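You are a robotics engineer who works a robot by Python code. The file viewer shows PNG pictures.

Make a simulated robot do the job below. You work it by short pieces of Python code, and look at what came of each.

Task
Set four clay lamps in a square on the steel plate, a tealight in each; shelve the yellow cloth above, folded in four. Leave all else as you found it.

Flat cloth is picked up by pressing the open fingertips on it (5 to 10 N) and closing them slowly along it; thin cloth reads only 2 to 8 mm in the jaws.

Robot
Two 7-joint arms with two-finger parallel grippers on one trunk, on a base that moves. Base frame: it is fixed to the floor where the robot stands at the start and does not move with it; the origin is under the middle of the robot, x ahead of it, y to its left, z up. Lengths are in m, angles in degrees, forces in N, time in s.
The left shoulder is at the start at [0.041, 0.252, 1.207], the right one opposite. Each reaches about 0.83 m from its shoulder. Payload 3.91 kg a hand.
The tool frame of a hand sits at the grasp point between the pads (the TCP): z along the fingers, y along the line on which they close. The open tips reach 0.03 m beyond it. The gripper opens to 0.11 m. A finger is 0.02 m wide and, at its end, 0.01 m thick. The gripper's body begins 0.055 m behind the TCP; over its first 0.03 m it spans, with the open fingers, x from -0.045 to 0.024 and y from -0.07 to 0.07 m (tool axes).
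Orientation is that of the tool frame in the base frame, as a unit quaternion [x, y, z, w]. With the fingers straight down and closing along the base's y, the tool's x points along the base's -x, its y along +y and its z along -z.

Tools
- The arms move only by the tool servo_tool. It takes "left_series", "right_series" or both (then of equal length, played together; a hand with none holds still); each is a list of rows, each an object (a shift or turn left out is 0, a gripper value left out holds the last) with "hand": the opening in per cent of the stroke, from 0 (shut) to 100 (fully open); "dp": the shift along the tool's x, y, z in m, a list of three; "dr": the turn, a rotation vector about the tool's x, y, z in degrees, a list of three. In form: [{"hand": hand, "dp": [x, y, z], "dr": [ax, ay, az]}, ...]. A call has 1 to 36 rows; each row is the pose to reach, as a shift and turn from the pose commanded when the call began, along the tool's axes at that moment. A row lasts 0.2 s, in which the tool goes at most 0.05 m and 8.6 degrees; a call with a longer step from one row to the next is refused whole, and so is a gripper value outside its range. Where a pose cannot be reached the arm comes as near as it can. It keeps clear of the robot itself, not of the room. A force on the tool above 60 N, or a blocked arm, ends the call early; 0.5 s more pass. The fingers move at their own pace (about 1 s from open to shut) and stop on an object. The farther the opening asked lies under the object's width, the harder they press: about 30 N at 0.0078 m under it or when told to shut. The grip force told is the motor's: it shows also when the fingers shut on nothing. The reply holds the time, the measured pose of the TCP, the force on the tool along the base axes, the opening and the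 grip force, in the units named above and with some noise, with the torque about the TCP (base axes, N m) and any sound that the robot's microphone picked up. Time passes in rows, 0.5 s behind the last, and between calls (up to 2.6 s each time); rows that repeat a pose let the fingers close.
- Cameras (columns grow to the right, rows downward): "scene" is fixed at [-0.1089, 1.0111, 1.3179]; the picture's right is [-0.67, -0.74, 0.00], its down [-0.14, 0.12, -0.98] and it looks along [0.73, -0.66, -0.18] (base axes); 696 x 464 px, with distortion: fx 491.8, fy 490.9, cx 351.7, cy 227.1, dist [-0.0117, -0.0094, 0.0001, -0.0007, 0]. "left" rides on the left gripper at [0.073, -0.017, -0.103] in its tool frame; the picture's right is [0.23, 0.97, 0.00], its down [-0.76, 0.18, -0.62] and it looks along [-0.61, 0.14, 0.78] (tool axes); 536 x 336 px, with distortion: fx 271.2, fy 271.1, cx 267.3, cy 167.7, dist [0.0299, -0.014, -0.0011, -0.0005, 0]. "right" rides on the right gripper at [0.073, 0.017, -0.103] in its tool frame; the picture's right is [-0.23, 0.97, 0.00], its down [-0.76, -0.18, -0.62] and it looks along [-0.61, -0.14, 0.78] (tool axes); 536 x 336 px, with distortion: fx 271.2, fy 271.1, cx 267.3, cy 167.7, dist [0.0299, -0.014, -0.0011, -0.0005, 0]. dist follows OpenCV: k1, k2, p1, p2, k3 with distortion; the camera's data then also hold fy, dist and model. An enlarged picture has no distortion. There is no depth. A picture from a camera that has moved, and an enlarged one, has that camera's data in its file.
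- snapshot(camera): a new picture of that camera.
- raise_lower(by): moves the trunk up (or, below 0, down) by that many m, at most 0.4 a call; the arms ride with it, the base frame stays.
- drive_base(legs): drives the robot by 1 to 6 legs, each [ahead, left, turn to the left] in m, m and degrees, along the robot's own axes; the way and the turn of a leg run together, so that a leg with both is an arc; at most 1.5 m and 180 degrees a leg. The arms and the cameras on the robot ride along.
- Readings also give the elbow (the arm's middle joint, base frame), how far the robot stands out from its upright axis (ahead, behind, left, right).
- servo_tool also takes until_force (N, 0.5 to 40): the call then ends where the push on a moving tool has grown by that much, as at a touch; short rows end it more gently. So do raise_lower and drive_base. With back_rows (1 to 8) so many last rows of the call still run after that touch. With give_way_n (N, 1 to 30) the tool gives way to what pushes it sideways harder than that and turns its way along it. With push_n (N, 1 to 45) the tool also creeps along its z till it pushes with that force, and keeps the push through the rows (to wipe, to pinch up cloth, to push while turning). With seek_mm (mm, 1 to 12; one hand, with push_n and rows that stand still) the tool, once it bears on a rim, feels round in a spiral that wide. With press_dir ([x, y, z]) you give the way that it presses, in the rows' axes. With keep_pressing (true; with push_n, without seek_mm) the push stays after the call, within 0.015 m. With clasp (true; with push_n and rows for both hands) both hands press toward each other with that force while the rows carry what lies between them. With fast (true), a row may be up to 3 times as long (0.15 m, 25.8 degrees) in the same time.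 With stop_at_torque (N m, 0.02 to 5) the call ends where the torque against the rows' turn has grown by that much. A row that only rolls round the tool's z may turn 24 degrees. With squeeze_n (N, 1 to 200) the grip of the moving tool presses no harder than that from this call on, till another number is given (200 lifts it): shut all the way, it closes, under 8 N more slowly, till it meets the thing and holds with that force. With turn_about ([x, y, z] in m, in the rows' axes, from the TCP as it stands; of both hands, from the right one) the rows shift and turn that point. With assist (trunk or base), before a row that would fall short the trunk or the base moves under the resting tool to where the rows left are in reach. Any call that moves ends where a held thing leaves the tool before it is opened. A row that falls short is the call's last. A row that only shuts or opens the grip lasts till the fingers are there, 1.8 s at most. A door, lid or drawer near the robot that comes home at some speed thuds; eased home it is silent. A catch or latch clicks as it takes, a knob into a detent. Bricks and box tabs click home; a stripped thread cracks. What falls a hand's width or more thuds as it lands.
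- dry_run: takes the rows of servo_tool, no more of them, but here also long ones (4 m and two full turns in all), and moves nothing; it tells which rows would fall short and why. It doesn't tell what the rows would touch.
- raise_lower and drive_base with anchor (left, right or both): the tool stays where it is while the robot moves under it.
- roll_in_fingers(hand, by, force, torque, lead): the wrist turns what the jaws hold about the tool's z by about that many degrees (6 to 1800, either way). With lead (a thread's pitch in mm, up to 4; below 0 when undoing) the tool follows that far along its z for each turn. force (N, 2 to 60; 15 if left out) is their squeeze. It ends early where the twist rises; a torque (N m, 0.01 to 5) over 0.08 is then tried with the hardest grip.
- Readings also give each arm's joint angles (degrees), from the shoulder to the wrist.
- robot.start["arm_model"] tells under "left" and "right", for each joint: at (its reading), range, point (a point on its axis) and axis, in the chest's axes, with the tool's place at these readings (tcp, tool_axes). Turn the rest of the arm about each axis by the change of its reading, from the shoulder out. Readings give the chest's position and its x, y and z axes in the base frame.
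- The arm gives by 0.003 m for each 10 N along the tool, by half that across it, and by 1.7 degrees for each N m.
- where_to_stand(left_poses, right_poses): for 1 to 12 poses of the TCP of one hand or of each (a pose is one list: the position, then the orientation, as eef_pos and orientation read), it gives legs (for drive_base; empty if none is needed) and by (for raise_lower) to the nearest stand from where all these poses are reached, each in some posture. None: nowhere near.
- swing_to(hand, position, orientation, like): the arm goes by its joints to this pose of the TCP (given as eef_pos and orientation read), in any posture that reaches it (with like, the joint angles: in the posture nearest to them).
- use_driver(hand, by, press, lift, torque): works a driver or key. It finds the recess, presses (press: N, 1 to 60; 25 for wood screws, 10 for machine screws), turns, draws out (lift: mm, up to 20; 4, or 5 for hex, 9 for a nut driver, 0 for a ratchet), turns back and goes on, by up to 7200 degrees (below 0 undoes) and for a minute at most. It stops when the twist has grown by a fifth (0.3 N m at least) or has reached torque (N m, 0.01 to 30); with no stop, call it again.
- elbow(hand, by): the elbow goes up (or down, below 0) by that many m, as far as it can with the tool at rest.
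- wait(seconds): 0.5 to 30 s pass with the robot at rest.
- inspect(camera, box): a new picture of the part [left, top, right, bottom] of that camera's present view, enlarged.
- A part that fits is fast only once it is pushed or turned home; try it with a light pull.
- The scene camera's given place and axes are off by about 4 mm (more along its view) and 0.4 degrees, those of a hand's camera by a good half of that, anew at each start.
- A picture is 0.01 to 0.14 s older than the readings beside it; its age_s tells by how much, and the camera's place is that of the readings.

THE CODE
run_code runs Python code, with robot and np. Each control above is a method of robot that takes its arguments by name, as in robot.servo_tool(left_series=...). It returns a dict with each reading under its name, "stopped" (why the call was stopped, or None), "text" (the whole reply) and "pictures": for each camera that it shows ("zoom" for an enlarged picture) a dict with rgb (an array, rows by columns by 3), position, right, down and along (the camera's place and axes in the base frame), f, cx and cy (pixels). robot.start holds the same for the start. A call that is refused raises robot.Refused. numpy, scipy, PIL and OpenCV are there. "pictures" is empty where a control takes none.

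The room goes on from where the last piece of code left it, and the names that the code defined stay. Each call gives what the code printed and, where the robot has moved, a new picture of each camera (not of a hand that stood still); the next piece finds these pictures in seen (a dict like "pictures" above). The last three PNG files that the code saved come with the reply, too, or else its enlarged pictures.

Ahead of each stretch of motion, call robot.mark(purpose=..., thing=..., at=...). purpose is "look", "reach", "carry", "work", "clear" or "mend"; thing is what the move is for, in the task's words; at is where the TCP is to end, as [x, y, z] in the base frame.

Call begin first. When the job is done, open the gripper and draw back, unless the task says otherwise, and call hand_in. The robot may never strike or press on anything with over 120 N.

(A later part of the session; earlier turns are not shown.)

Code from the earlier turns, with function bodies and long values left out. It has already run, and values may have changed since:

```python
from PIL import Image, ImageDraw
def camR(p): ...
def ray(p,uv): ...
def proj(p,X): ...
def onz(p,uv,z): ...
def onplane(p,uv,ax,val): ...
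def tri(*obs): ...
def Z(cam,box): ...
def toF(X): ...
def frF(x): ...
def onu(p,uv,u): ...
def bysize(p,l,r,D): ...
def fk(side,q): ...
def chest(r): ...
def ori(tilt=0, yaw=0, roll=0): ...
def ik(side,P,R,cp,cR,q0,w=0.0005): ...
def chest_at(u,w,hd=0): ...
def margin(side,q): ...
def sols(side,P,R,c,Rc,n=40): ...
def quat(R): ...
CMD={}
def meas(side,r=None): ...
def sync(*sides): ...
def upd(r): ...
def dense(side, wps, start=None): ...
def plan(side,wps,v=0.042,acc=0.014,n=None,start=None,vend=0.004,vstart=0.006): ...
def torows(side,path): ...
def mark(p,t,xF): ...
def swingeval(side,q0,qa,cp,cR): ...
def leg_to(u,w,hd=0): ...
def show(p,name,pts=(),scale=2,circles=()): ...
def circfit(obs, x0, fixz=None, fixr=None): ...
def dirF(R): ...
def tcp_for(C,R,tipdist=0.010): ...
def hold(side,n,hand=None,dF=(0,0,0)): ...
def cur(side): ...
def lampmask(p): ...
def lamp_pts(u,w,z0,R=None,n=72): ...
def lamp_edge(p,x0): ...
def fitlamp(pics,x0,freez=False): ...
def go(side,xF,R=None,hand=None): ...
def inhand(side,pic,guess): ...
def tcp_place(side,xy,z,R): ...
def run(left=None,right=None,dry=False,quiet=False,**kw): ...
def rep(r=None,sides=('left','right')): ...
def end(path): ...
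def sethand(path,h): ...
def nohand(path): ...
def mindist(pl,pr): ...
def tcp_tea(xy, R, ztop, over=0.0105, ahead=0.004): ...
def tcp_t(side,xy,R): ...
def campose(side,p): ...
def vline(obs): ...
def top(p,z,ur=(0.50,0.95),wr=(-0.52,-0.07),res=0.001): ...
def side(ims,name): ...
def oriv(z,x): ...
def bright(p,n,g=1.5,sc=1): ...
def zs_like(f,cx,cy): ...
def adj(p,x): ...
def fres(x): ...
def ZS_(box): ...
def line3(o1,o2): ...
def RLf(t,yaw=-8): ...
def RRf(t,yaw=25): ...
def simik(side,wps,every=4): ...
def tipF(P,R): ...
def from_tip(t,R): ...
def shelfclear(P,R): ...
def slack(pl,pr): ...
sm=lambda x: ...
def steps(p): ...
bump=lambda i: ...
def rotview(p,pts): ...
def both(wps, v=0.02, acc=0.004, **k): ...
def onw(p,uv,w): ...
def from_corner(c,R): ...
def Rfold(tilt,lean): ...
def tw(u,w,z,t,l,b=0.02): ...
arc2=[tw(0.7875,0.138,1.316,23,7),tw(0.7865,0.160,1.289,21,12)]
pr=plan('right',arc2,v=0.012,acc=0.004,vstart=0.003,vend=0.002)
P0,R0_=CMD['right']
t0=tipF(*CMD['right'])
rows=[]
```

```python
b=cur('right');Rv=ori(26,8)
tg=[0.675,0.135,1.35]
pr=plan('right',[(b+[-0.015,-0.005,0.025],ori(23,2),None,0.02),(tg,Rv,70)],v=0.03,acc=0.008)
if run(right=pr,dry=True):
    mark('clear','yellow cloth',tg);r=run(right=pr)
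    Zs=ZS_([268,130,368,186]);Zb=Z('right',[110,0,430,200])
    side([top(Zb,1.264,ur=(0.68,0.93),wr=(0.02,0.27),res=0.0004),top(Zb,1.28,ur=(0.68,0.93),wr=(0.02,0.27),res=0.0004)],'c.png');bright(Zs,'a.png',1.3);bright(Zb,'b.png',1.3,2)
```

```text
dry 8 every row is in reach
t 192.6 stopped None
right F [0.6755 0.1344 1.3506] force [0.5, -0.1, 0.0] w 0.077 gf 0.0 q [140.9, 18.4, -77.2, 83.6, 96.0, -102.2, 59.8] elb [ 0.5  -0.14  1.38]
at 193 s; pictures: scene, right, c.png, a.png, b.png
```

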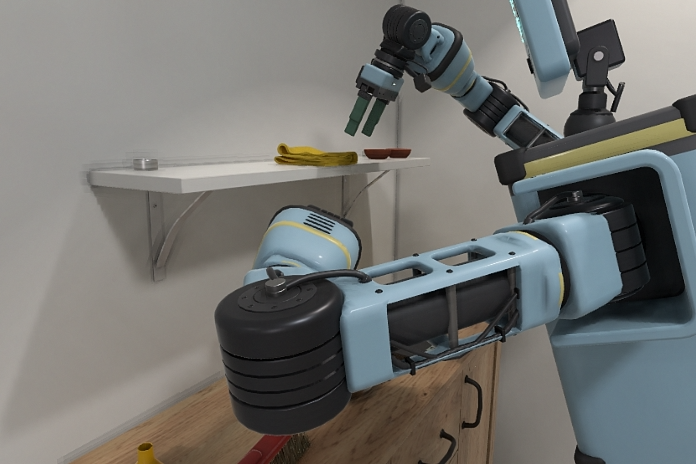

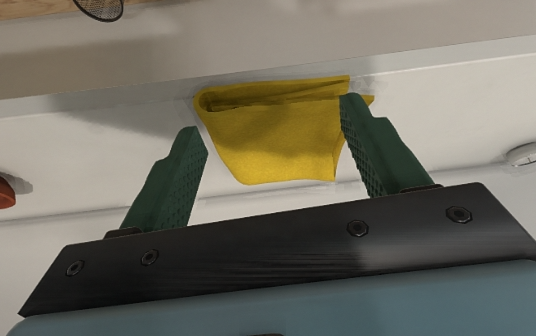

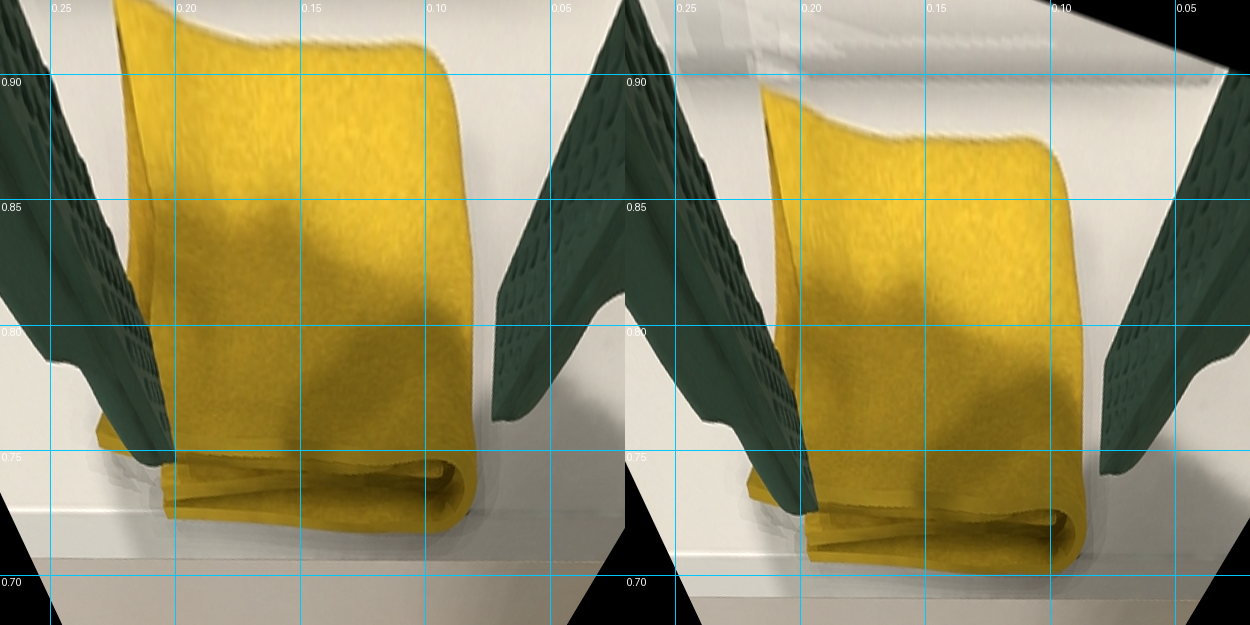

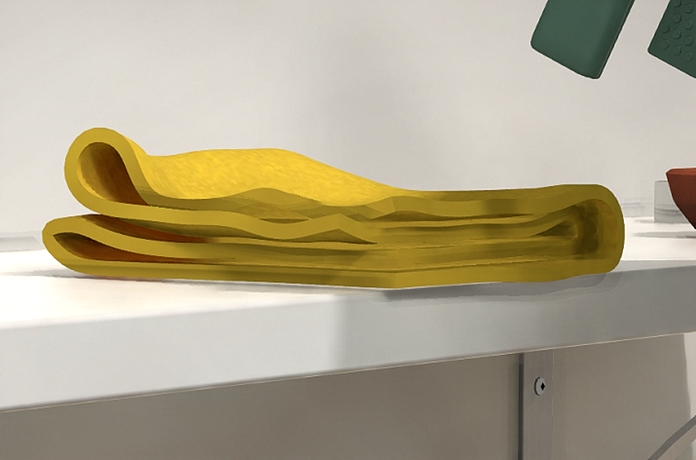

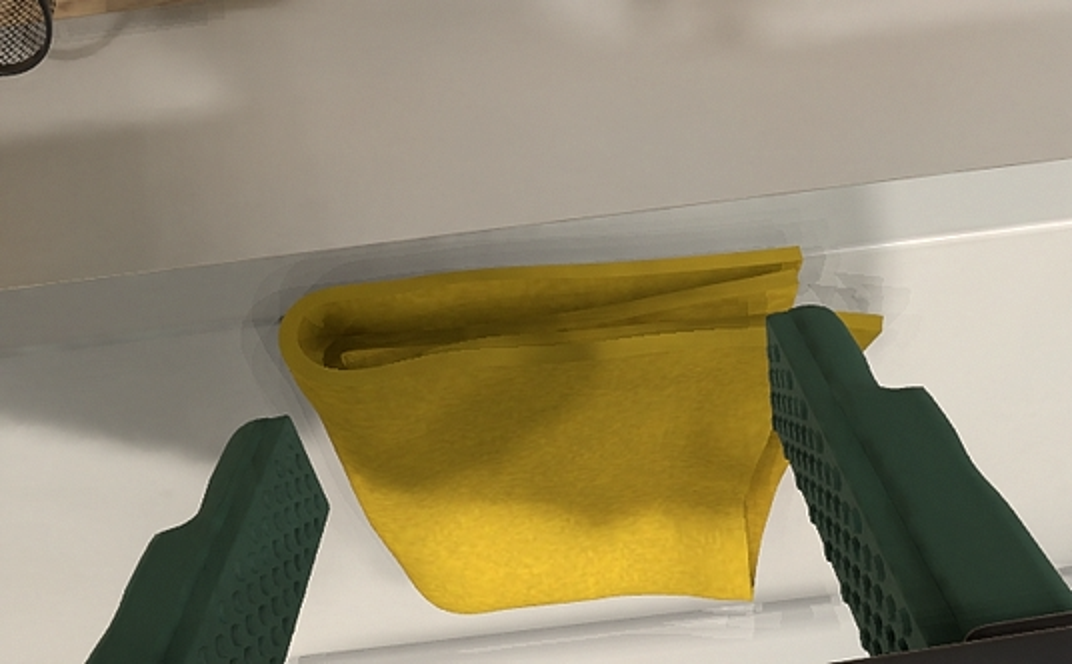

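```python
Rp=ori(82,0)
def low_corner(c,R): return toF(frF(c)-R@[0.01,0,0.03])
st=low_corner([0.704,0.135,1.2632],Rp)
pr=plan('right',[(st+[-0.02,0,0.012],ori(74,1),82,0.02),(st,Rp,82)],v=0.04,acc=0.009,vend=0.002)
print([toF(P+R@[0.01,0,0.03])[[0,2]].round(3).tolist() for P,R,_ in pr])
simik('right',[(st,Rp),(st+[0.042,0,0],Rp)],5)
if run(right=pr+plan('right',[(st+[0.042,0,0],Rp)],start=end(pr)),dry=True):
    mark('reach','yellow cloth',st);r=run(right=pr)
    P,R=meas('right');print('low corner',toF(P+R@[0.01,0,0.03]))
    Zs=ZS_([305,135,385,185]);Zb=Z('right',[130,30,410,200])
    show(Zs,'a.png',scale=1,pts=[[0.7235,0.185,1.2613],[0.704,0.185,1.2613],[0.704,0.085,1.2613]]);bright(Zb,'b.png',1.3,2)
```

```text
[[0.68, 1.317], [0.68, 1.314], [0.681, 1.309], [0.681, 1.303], [0.682, 1.296], [0.682, 1.29], [0.682, 1.284], [0.682, 1.279], [0.683, 1.275], [0.685, 1.272], [0.691, 1.268], [0.698, 1.266], [0.702, 1.264], [0.704, 1.263]]
right [0.68 0.13 1.35] [ 140.   19.  -78.   87.   94. -101.   61.] 0.0 [ 0.5  -0.14  1.38]
right [0.68 0.13 1.31] [138.  26. -85. 116.  61. -92.  86.] 0.0 [ 0.5  -0.18  1.36]
right [0.71 0.14 1.28] [134.  25. -97. 122.  30. -92.  99.] 0.0 [ 0.51 -0.17  1.34]
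right [0.72 0.13 1.28] [134.  25. -98. 120.  30. -91.  98.] 0.0 [ 0.51 -0.17  1.34]
dry 18 every row is in reach
t 195.7 stopped None
right F [0.676  0.1359 1.2763] force [-0.6, -1.4, 0.4] w 0.0908 gf 0.0 q [137.2, 24.3, -97.2, 127.0, 33.7, -96.9, 102.3] elb [ 0.51 -0.17  1.35]
low corner [0.7043 0.136  1.2621]
at 196 s; pictures: scene, right, a.png, b.png
```

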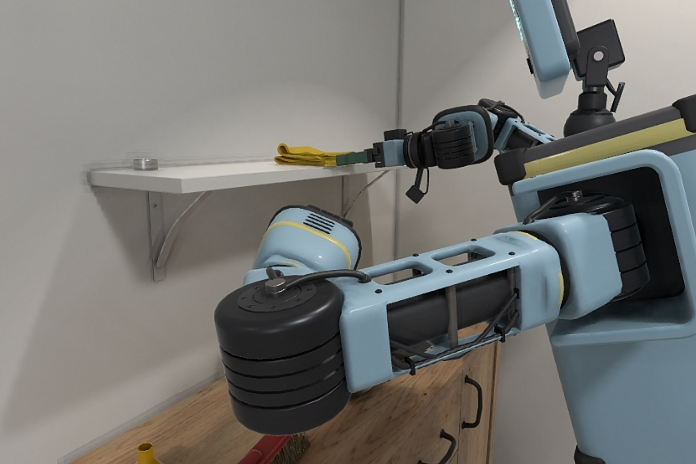

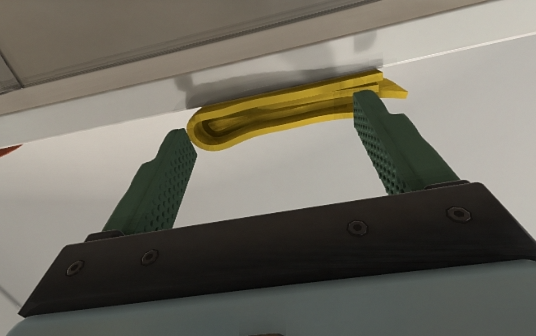

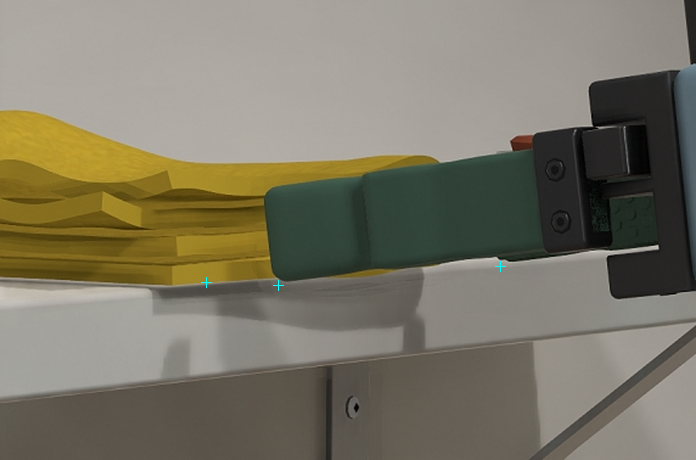

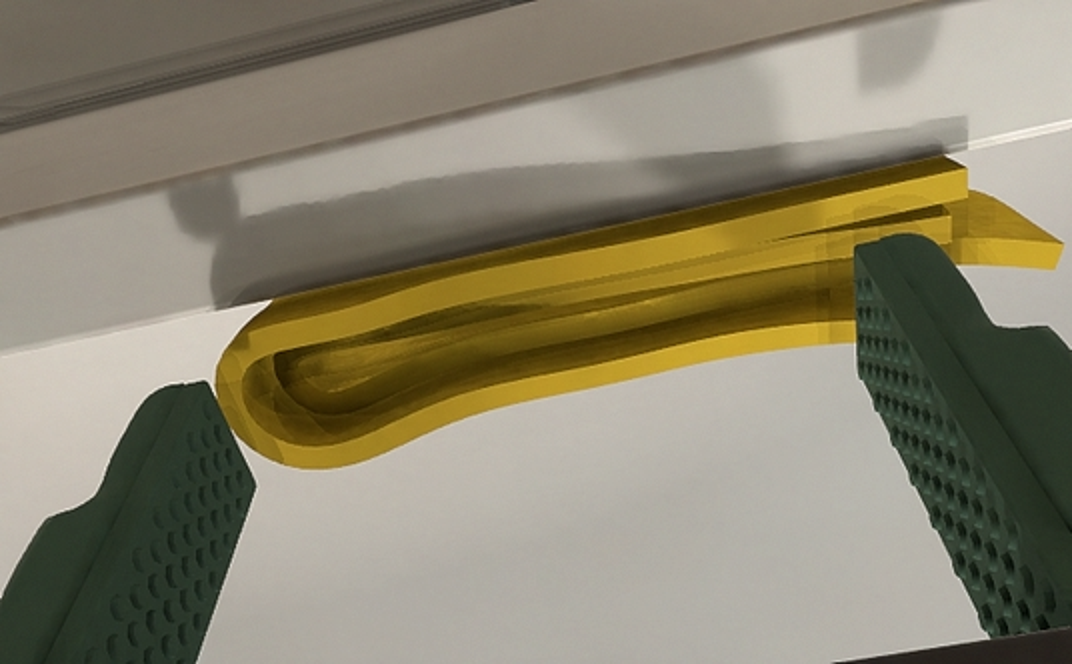

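```python
print('fold wall',toF(onu(Zb,(108,192),0.717)),toF(onu(Zb,(122,192),0.717)),'left corner',toF(onu(Zb,(483,85),0.721)),'finger',toF(onu(Zb,(103,191),0.704)),toF(onu(Zb,(427,123),0.704)))
wl_=toF(onu(Zb,(108,192),0.717))[1];wf=toF(onu(Zb,(103,191),0.704))[1]
dw=(wl_+0.008)-wf;print(dw)
b=cur('right');Rb=CMD['right'][1]
assert abs(dw)<0.012
pr=plan('right',[(b+[0.004,dw,0.0003],Rb,None,0.002),(b+[0.022,dw,0.0003],Rb)],v=0.004,acc=0.002,vstart=0.002,vend=0.002)
mark('work','yellow cloth',b+[0.042,dw,0]);r=run(right=pr,until_force=4)
P,R=meas('right');print('low corner',toF(P+R@[0.01,0,0.03]))
Zs=ZS_([268,130,368,186]);Zb=Z('right',[130,30,410,200])
```

```text
fold wall [0.717  0.0862 1.2694] [0.717  0.0906 1.2703] left corner [0.721  0.2033 1.2625] finger [0.704  0.0905 1.2645] [0.704  0.1833 1.2646]
0.0036836816905207043
t 198.1 stopped None
right F [0.6991 0.1385 1.2758] force [-0.6, -0.4, 0.1] w 0.09 gf 0.1 q [136.3, 23.9, -98.7, 123.0, 31.7, -93.3, 101.5] elb [ 0.51 -0.17  1.34]
low corner [0.7274 0.1386 1.2617]
at 198 s; pictures: scene, right, 305_zoom.png, 306_zoom.png
```

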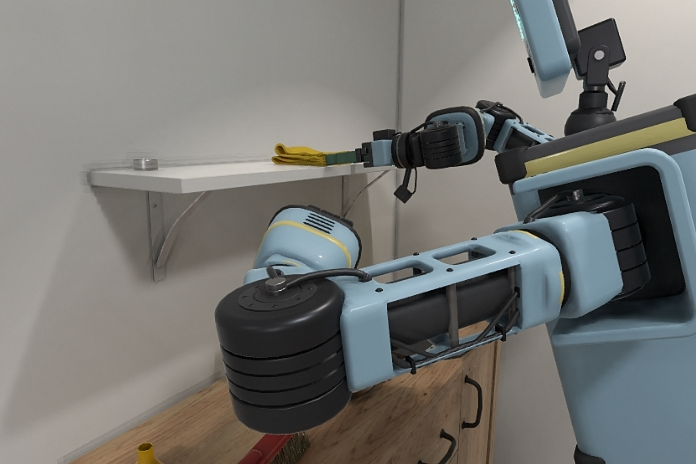

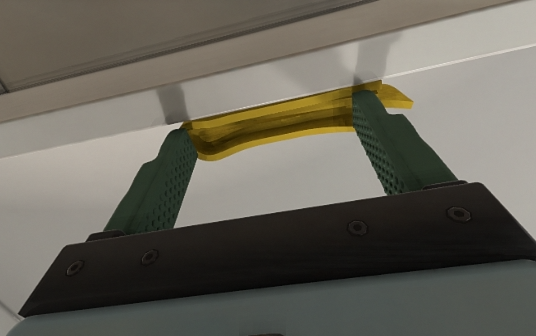

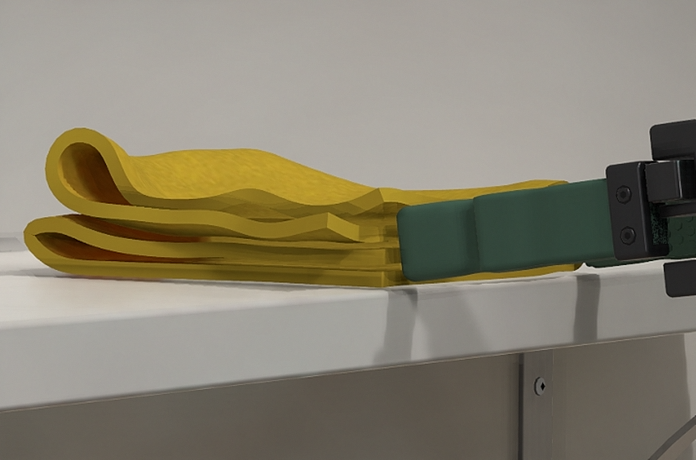

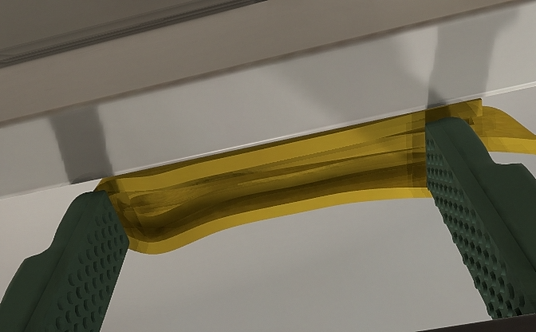

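```python
b=cur('right')
pr=plan('right',[(b+[0.020,0,0.0004],Rb)],v=0.004,acc=0.002,vstart=0.002,vend=0.002)
mark('work','yellow cloth',b+[0.020,0,0]);r=run(right=pr,until_force=4)
P,R=meas('right');print('low corner',toF(P+R@[0.01,0,0.03]))
Zs=ZS_([258,130,358,186])
```

```text
t 199.8 stopped None
right F [0.718  0.1399 1.2793] force [-0.5, 0.0, -0.2] w 0.09 gf 0.0 q [135.3, 23.9, -98.9, 119.4, 30.6, -90.4, 99.8] elb [ 0.51 -0.17  1.34]
low corner [0.7463 0.1399 1.2652]
at 200 s; pictures: scene, right, 309_zoom.png
```

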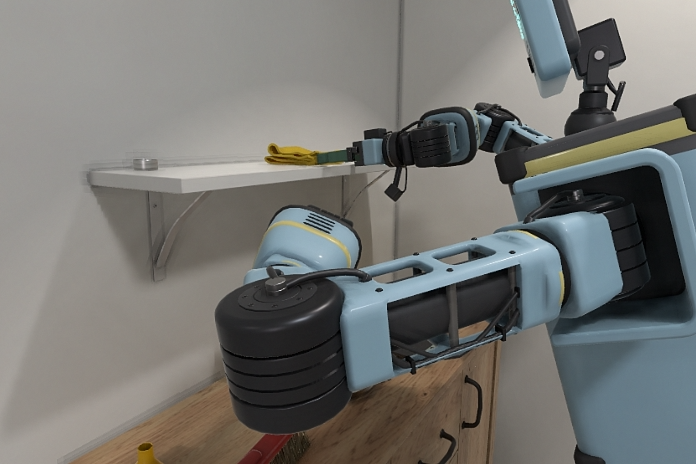

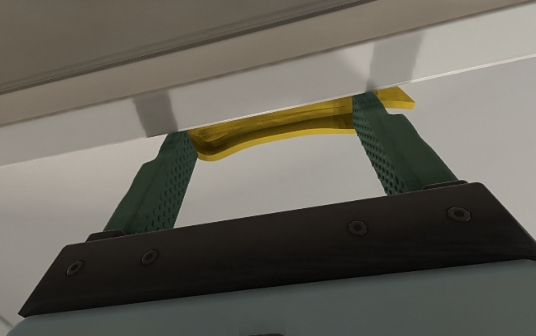

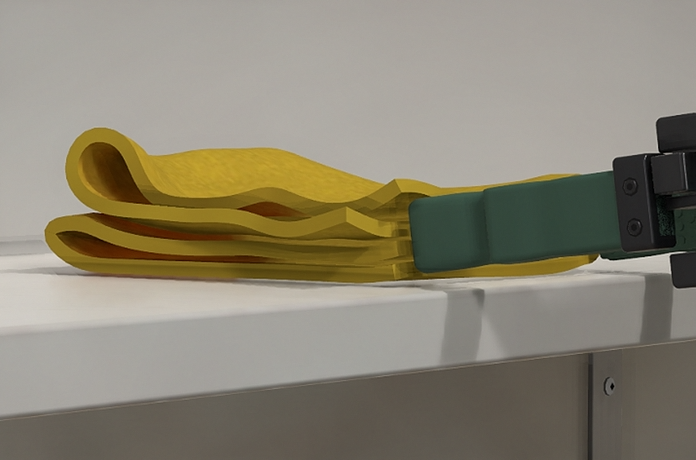

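```python
b=cur('right');tg=[0.635,0.09,1.36]
pr=plan('right',[(b+[-0.05,0,0.002],Rb,82,0.02),(tg,ori(32,10),100)],v=0.042,acc=0.01,vstart=0.005)
pr[:3]=nohand(pr[:3])
pl=hold('left',len(pr),100)
if run(left=pl,right=pr,dry=True):
    mark('clear','yellow cloth',tg);r=run(left=pl,right=pr)
    Zs=ZS_([258,130,358,186]);Zb=Z('right',[170,30,400,180]);Zl=Z('left',[140,70,370,215])
    side([top(Zb,1.264,ur=(0.68,0.95),wr=(0.02,0.27),res=0.0005),top(Zl,0.828,ur=(0.60,0.88),wr=(0.03,0.31),res=0.0005)],'c.png');bright(Zs,'a.png',1.3);side([Image.fromarray(Zb['rgb']),Image.fromarray(Zl['rgb'])],'b.png')
```

```text
dry 13 every row is in reach
t 202.7 stopped None
left F [0.6451 0.4212 1.0189] force [-0.3, -0.3, -0.3] w 0.1101 gf 0.2 q [90.7, 60.8, -74.3, 128.5, 62.0, -74.8, -24.7] elb [0.41 0.72 1.16]
right F [0.6345 0.0888 1.358 ] force [0.5, 0.1, -0.3] w 0.109 gf 0.1 q [142.8, 29.9, -76.0, 100.2, 96.6, -99.8, 62.9] elb [ 0.47 -0.2   1.39]
at 203 s; pictures: scene, right, left, c.png, a.png, b.png
```

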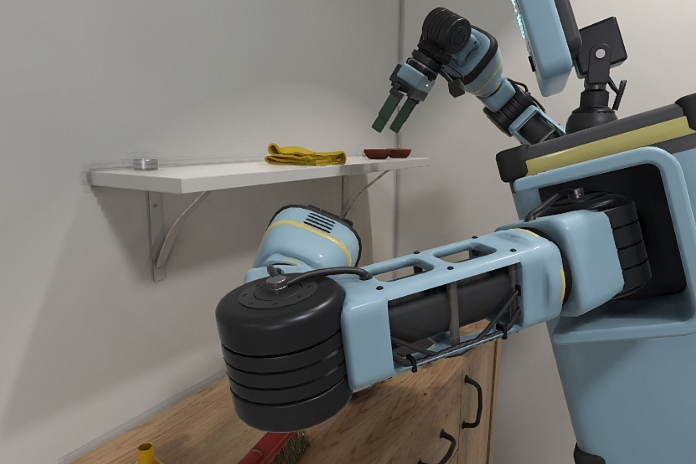

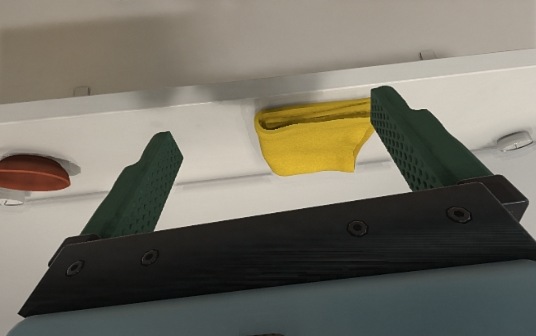

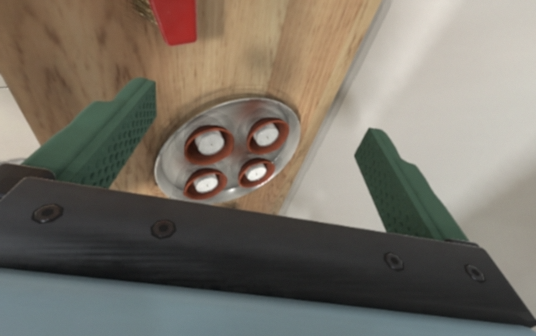

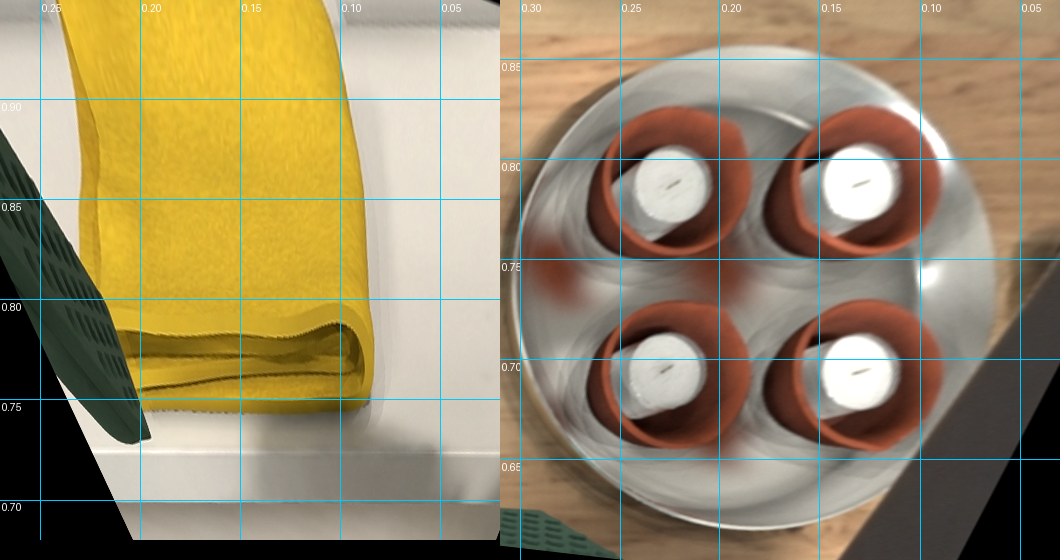

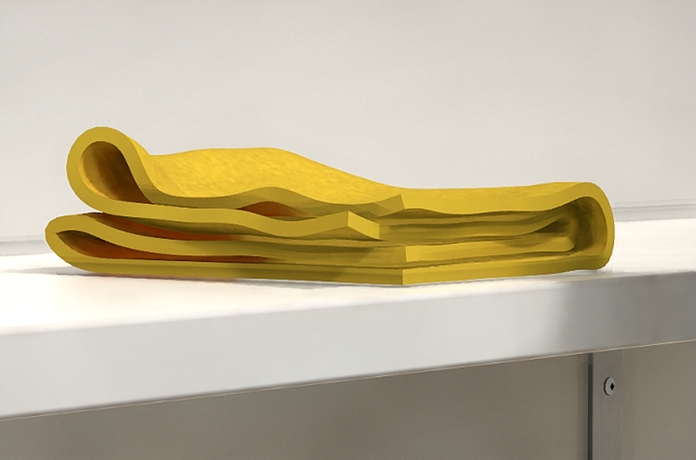

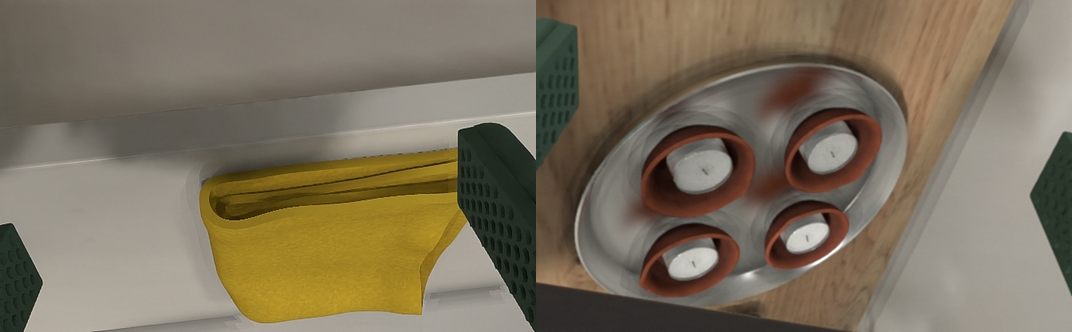

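Request:
hand_in()

```text
Handed in.
```

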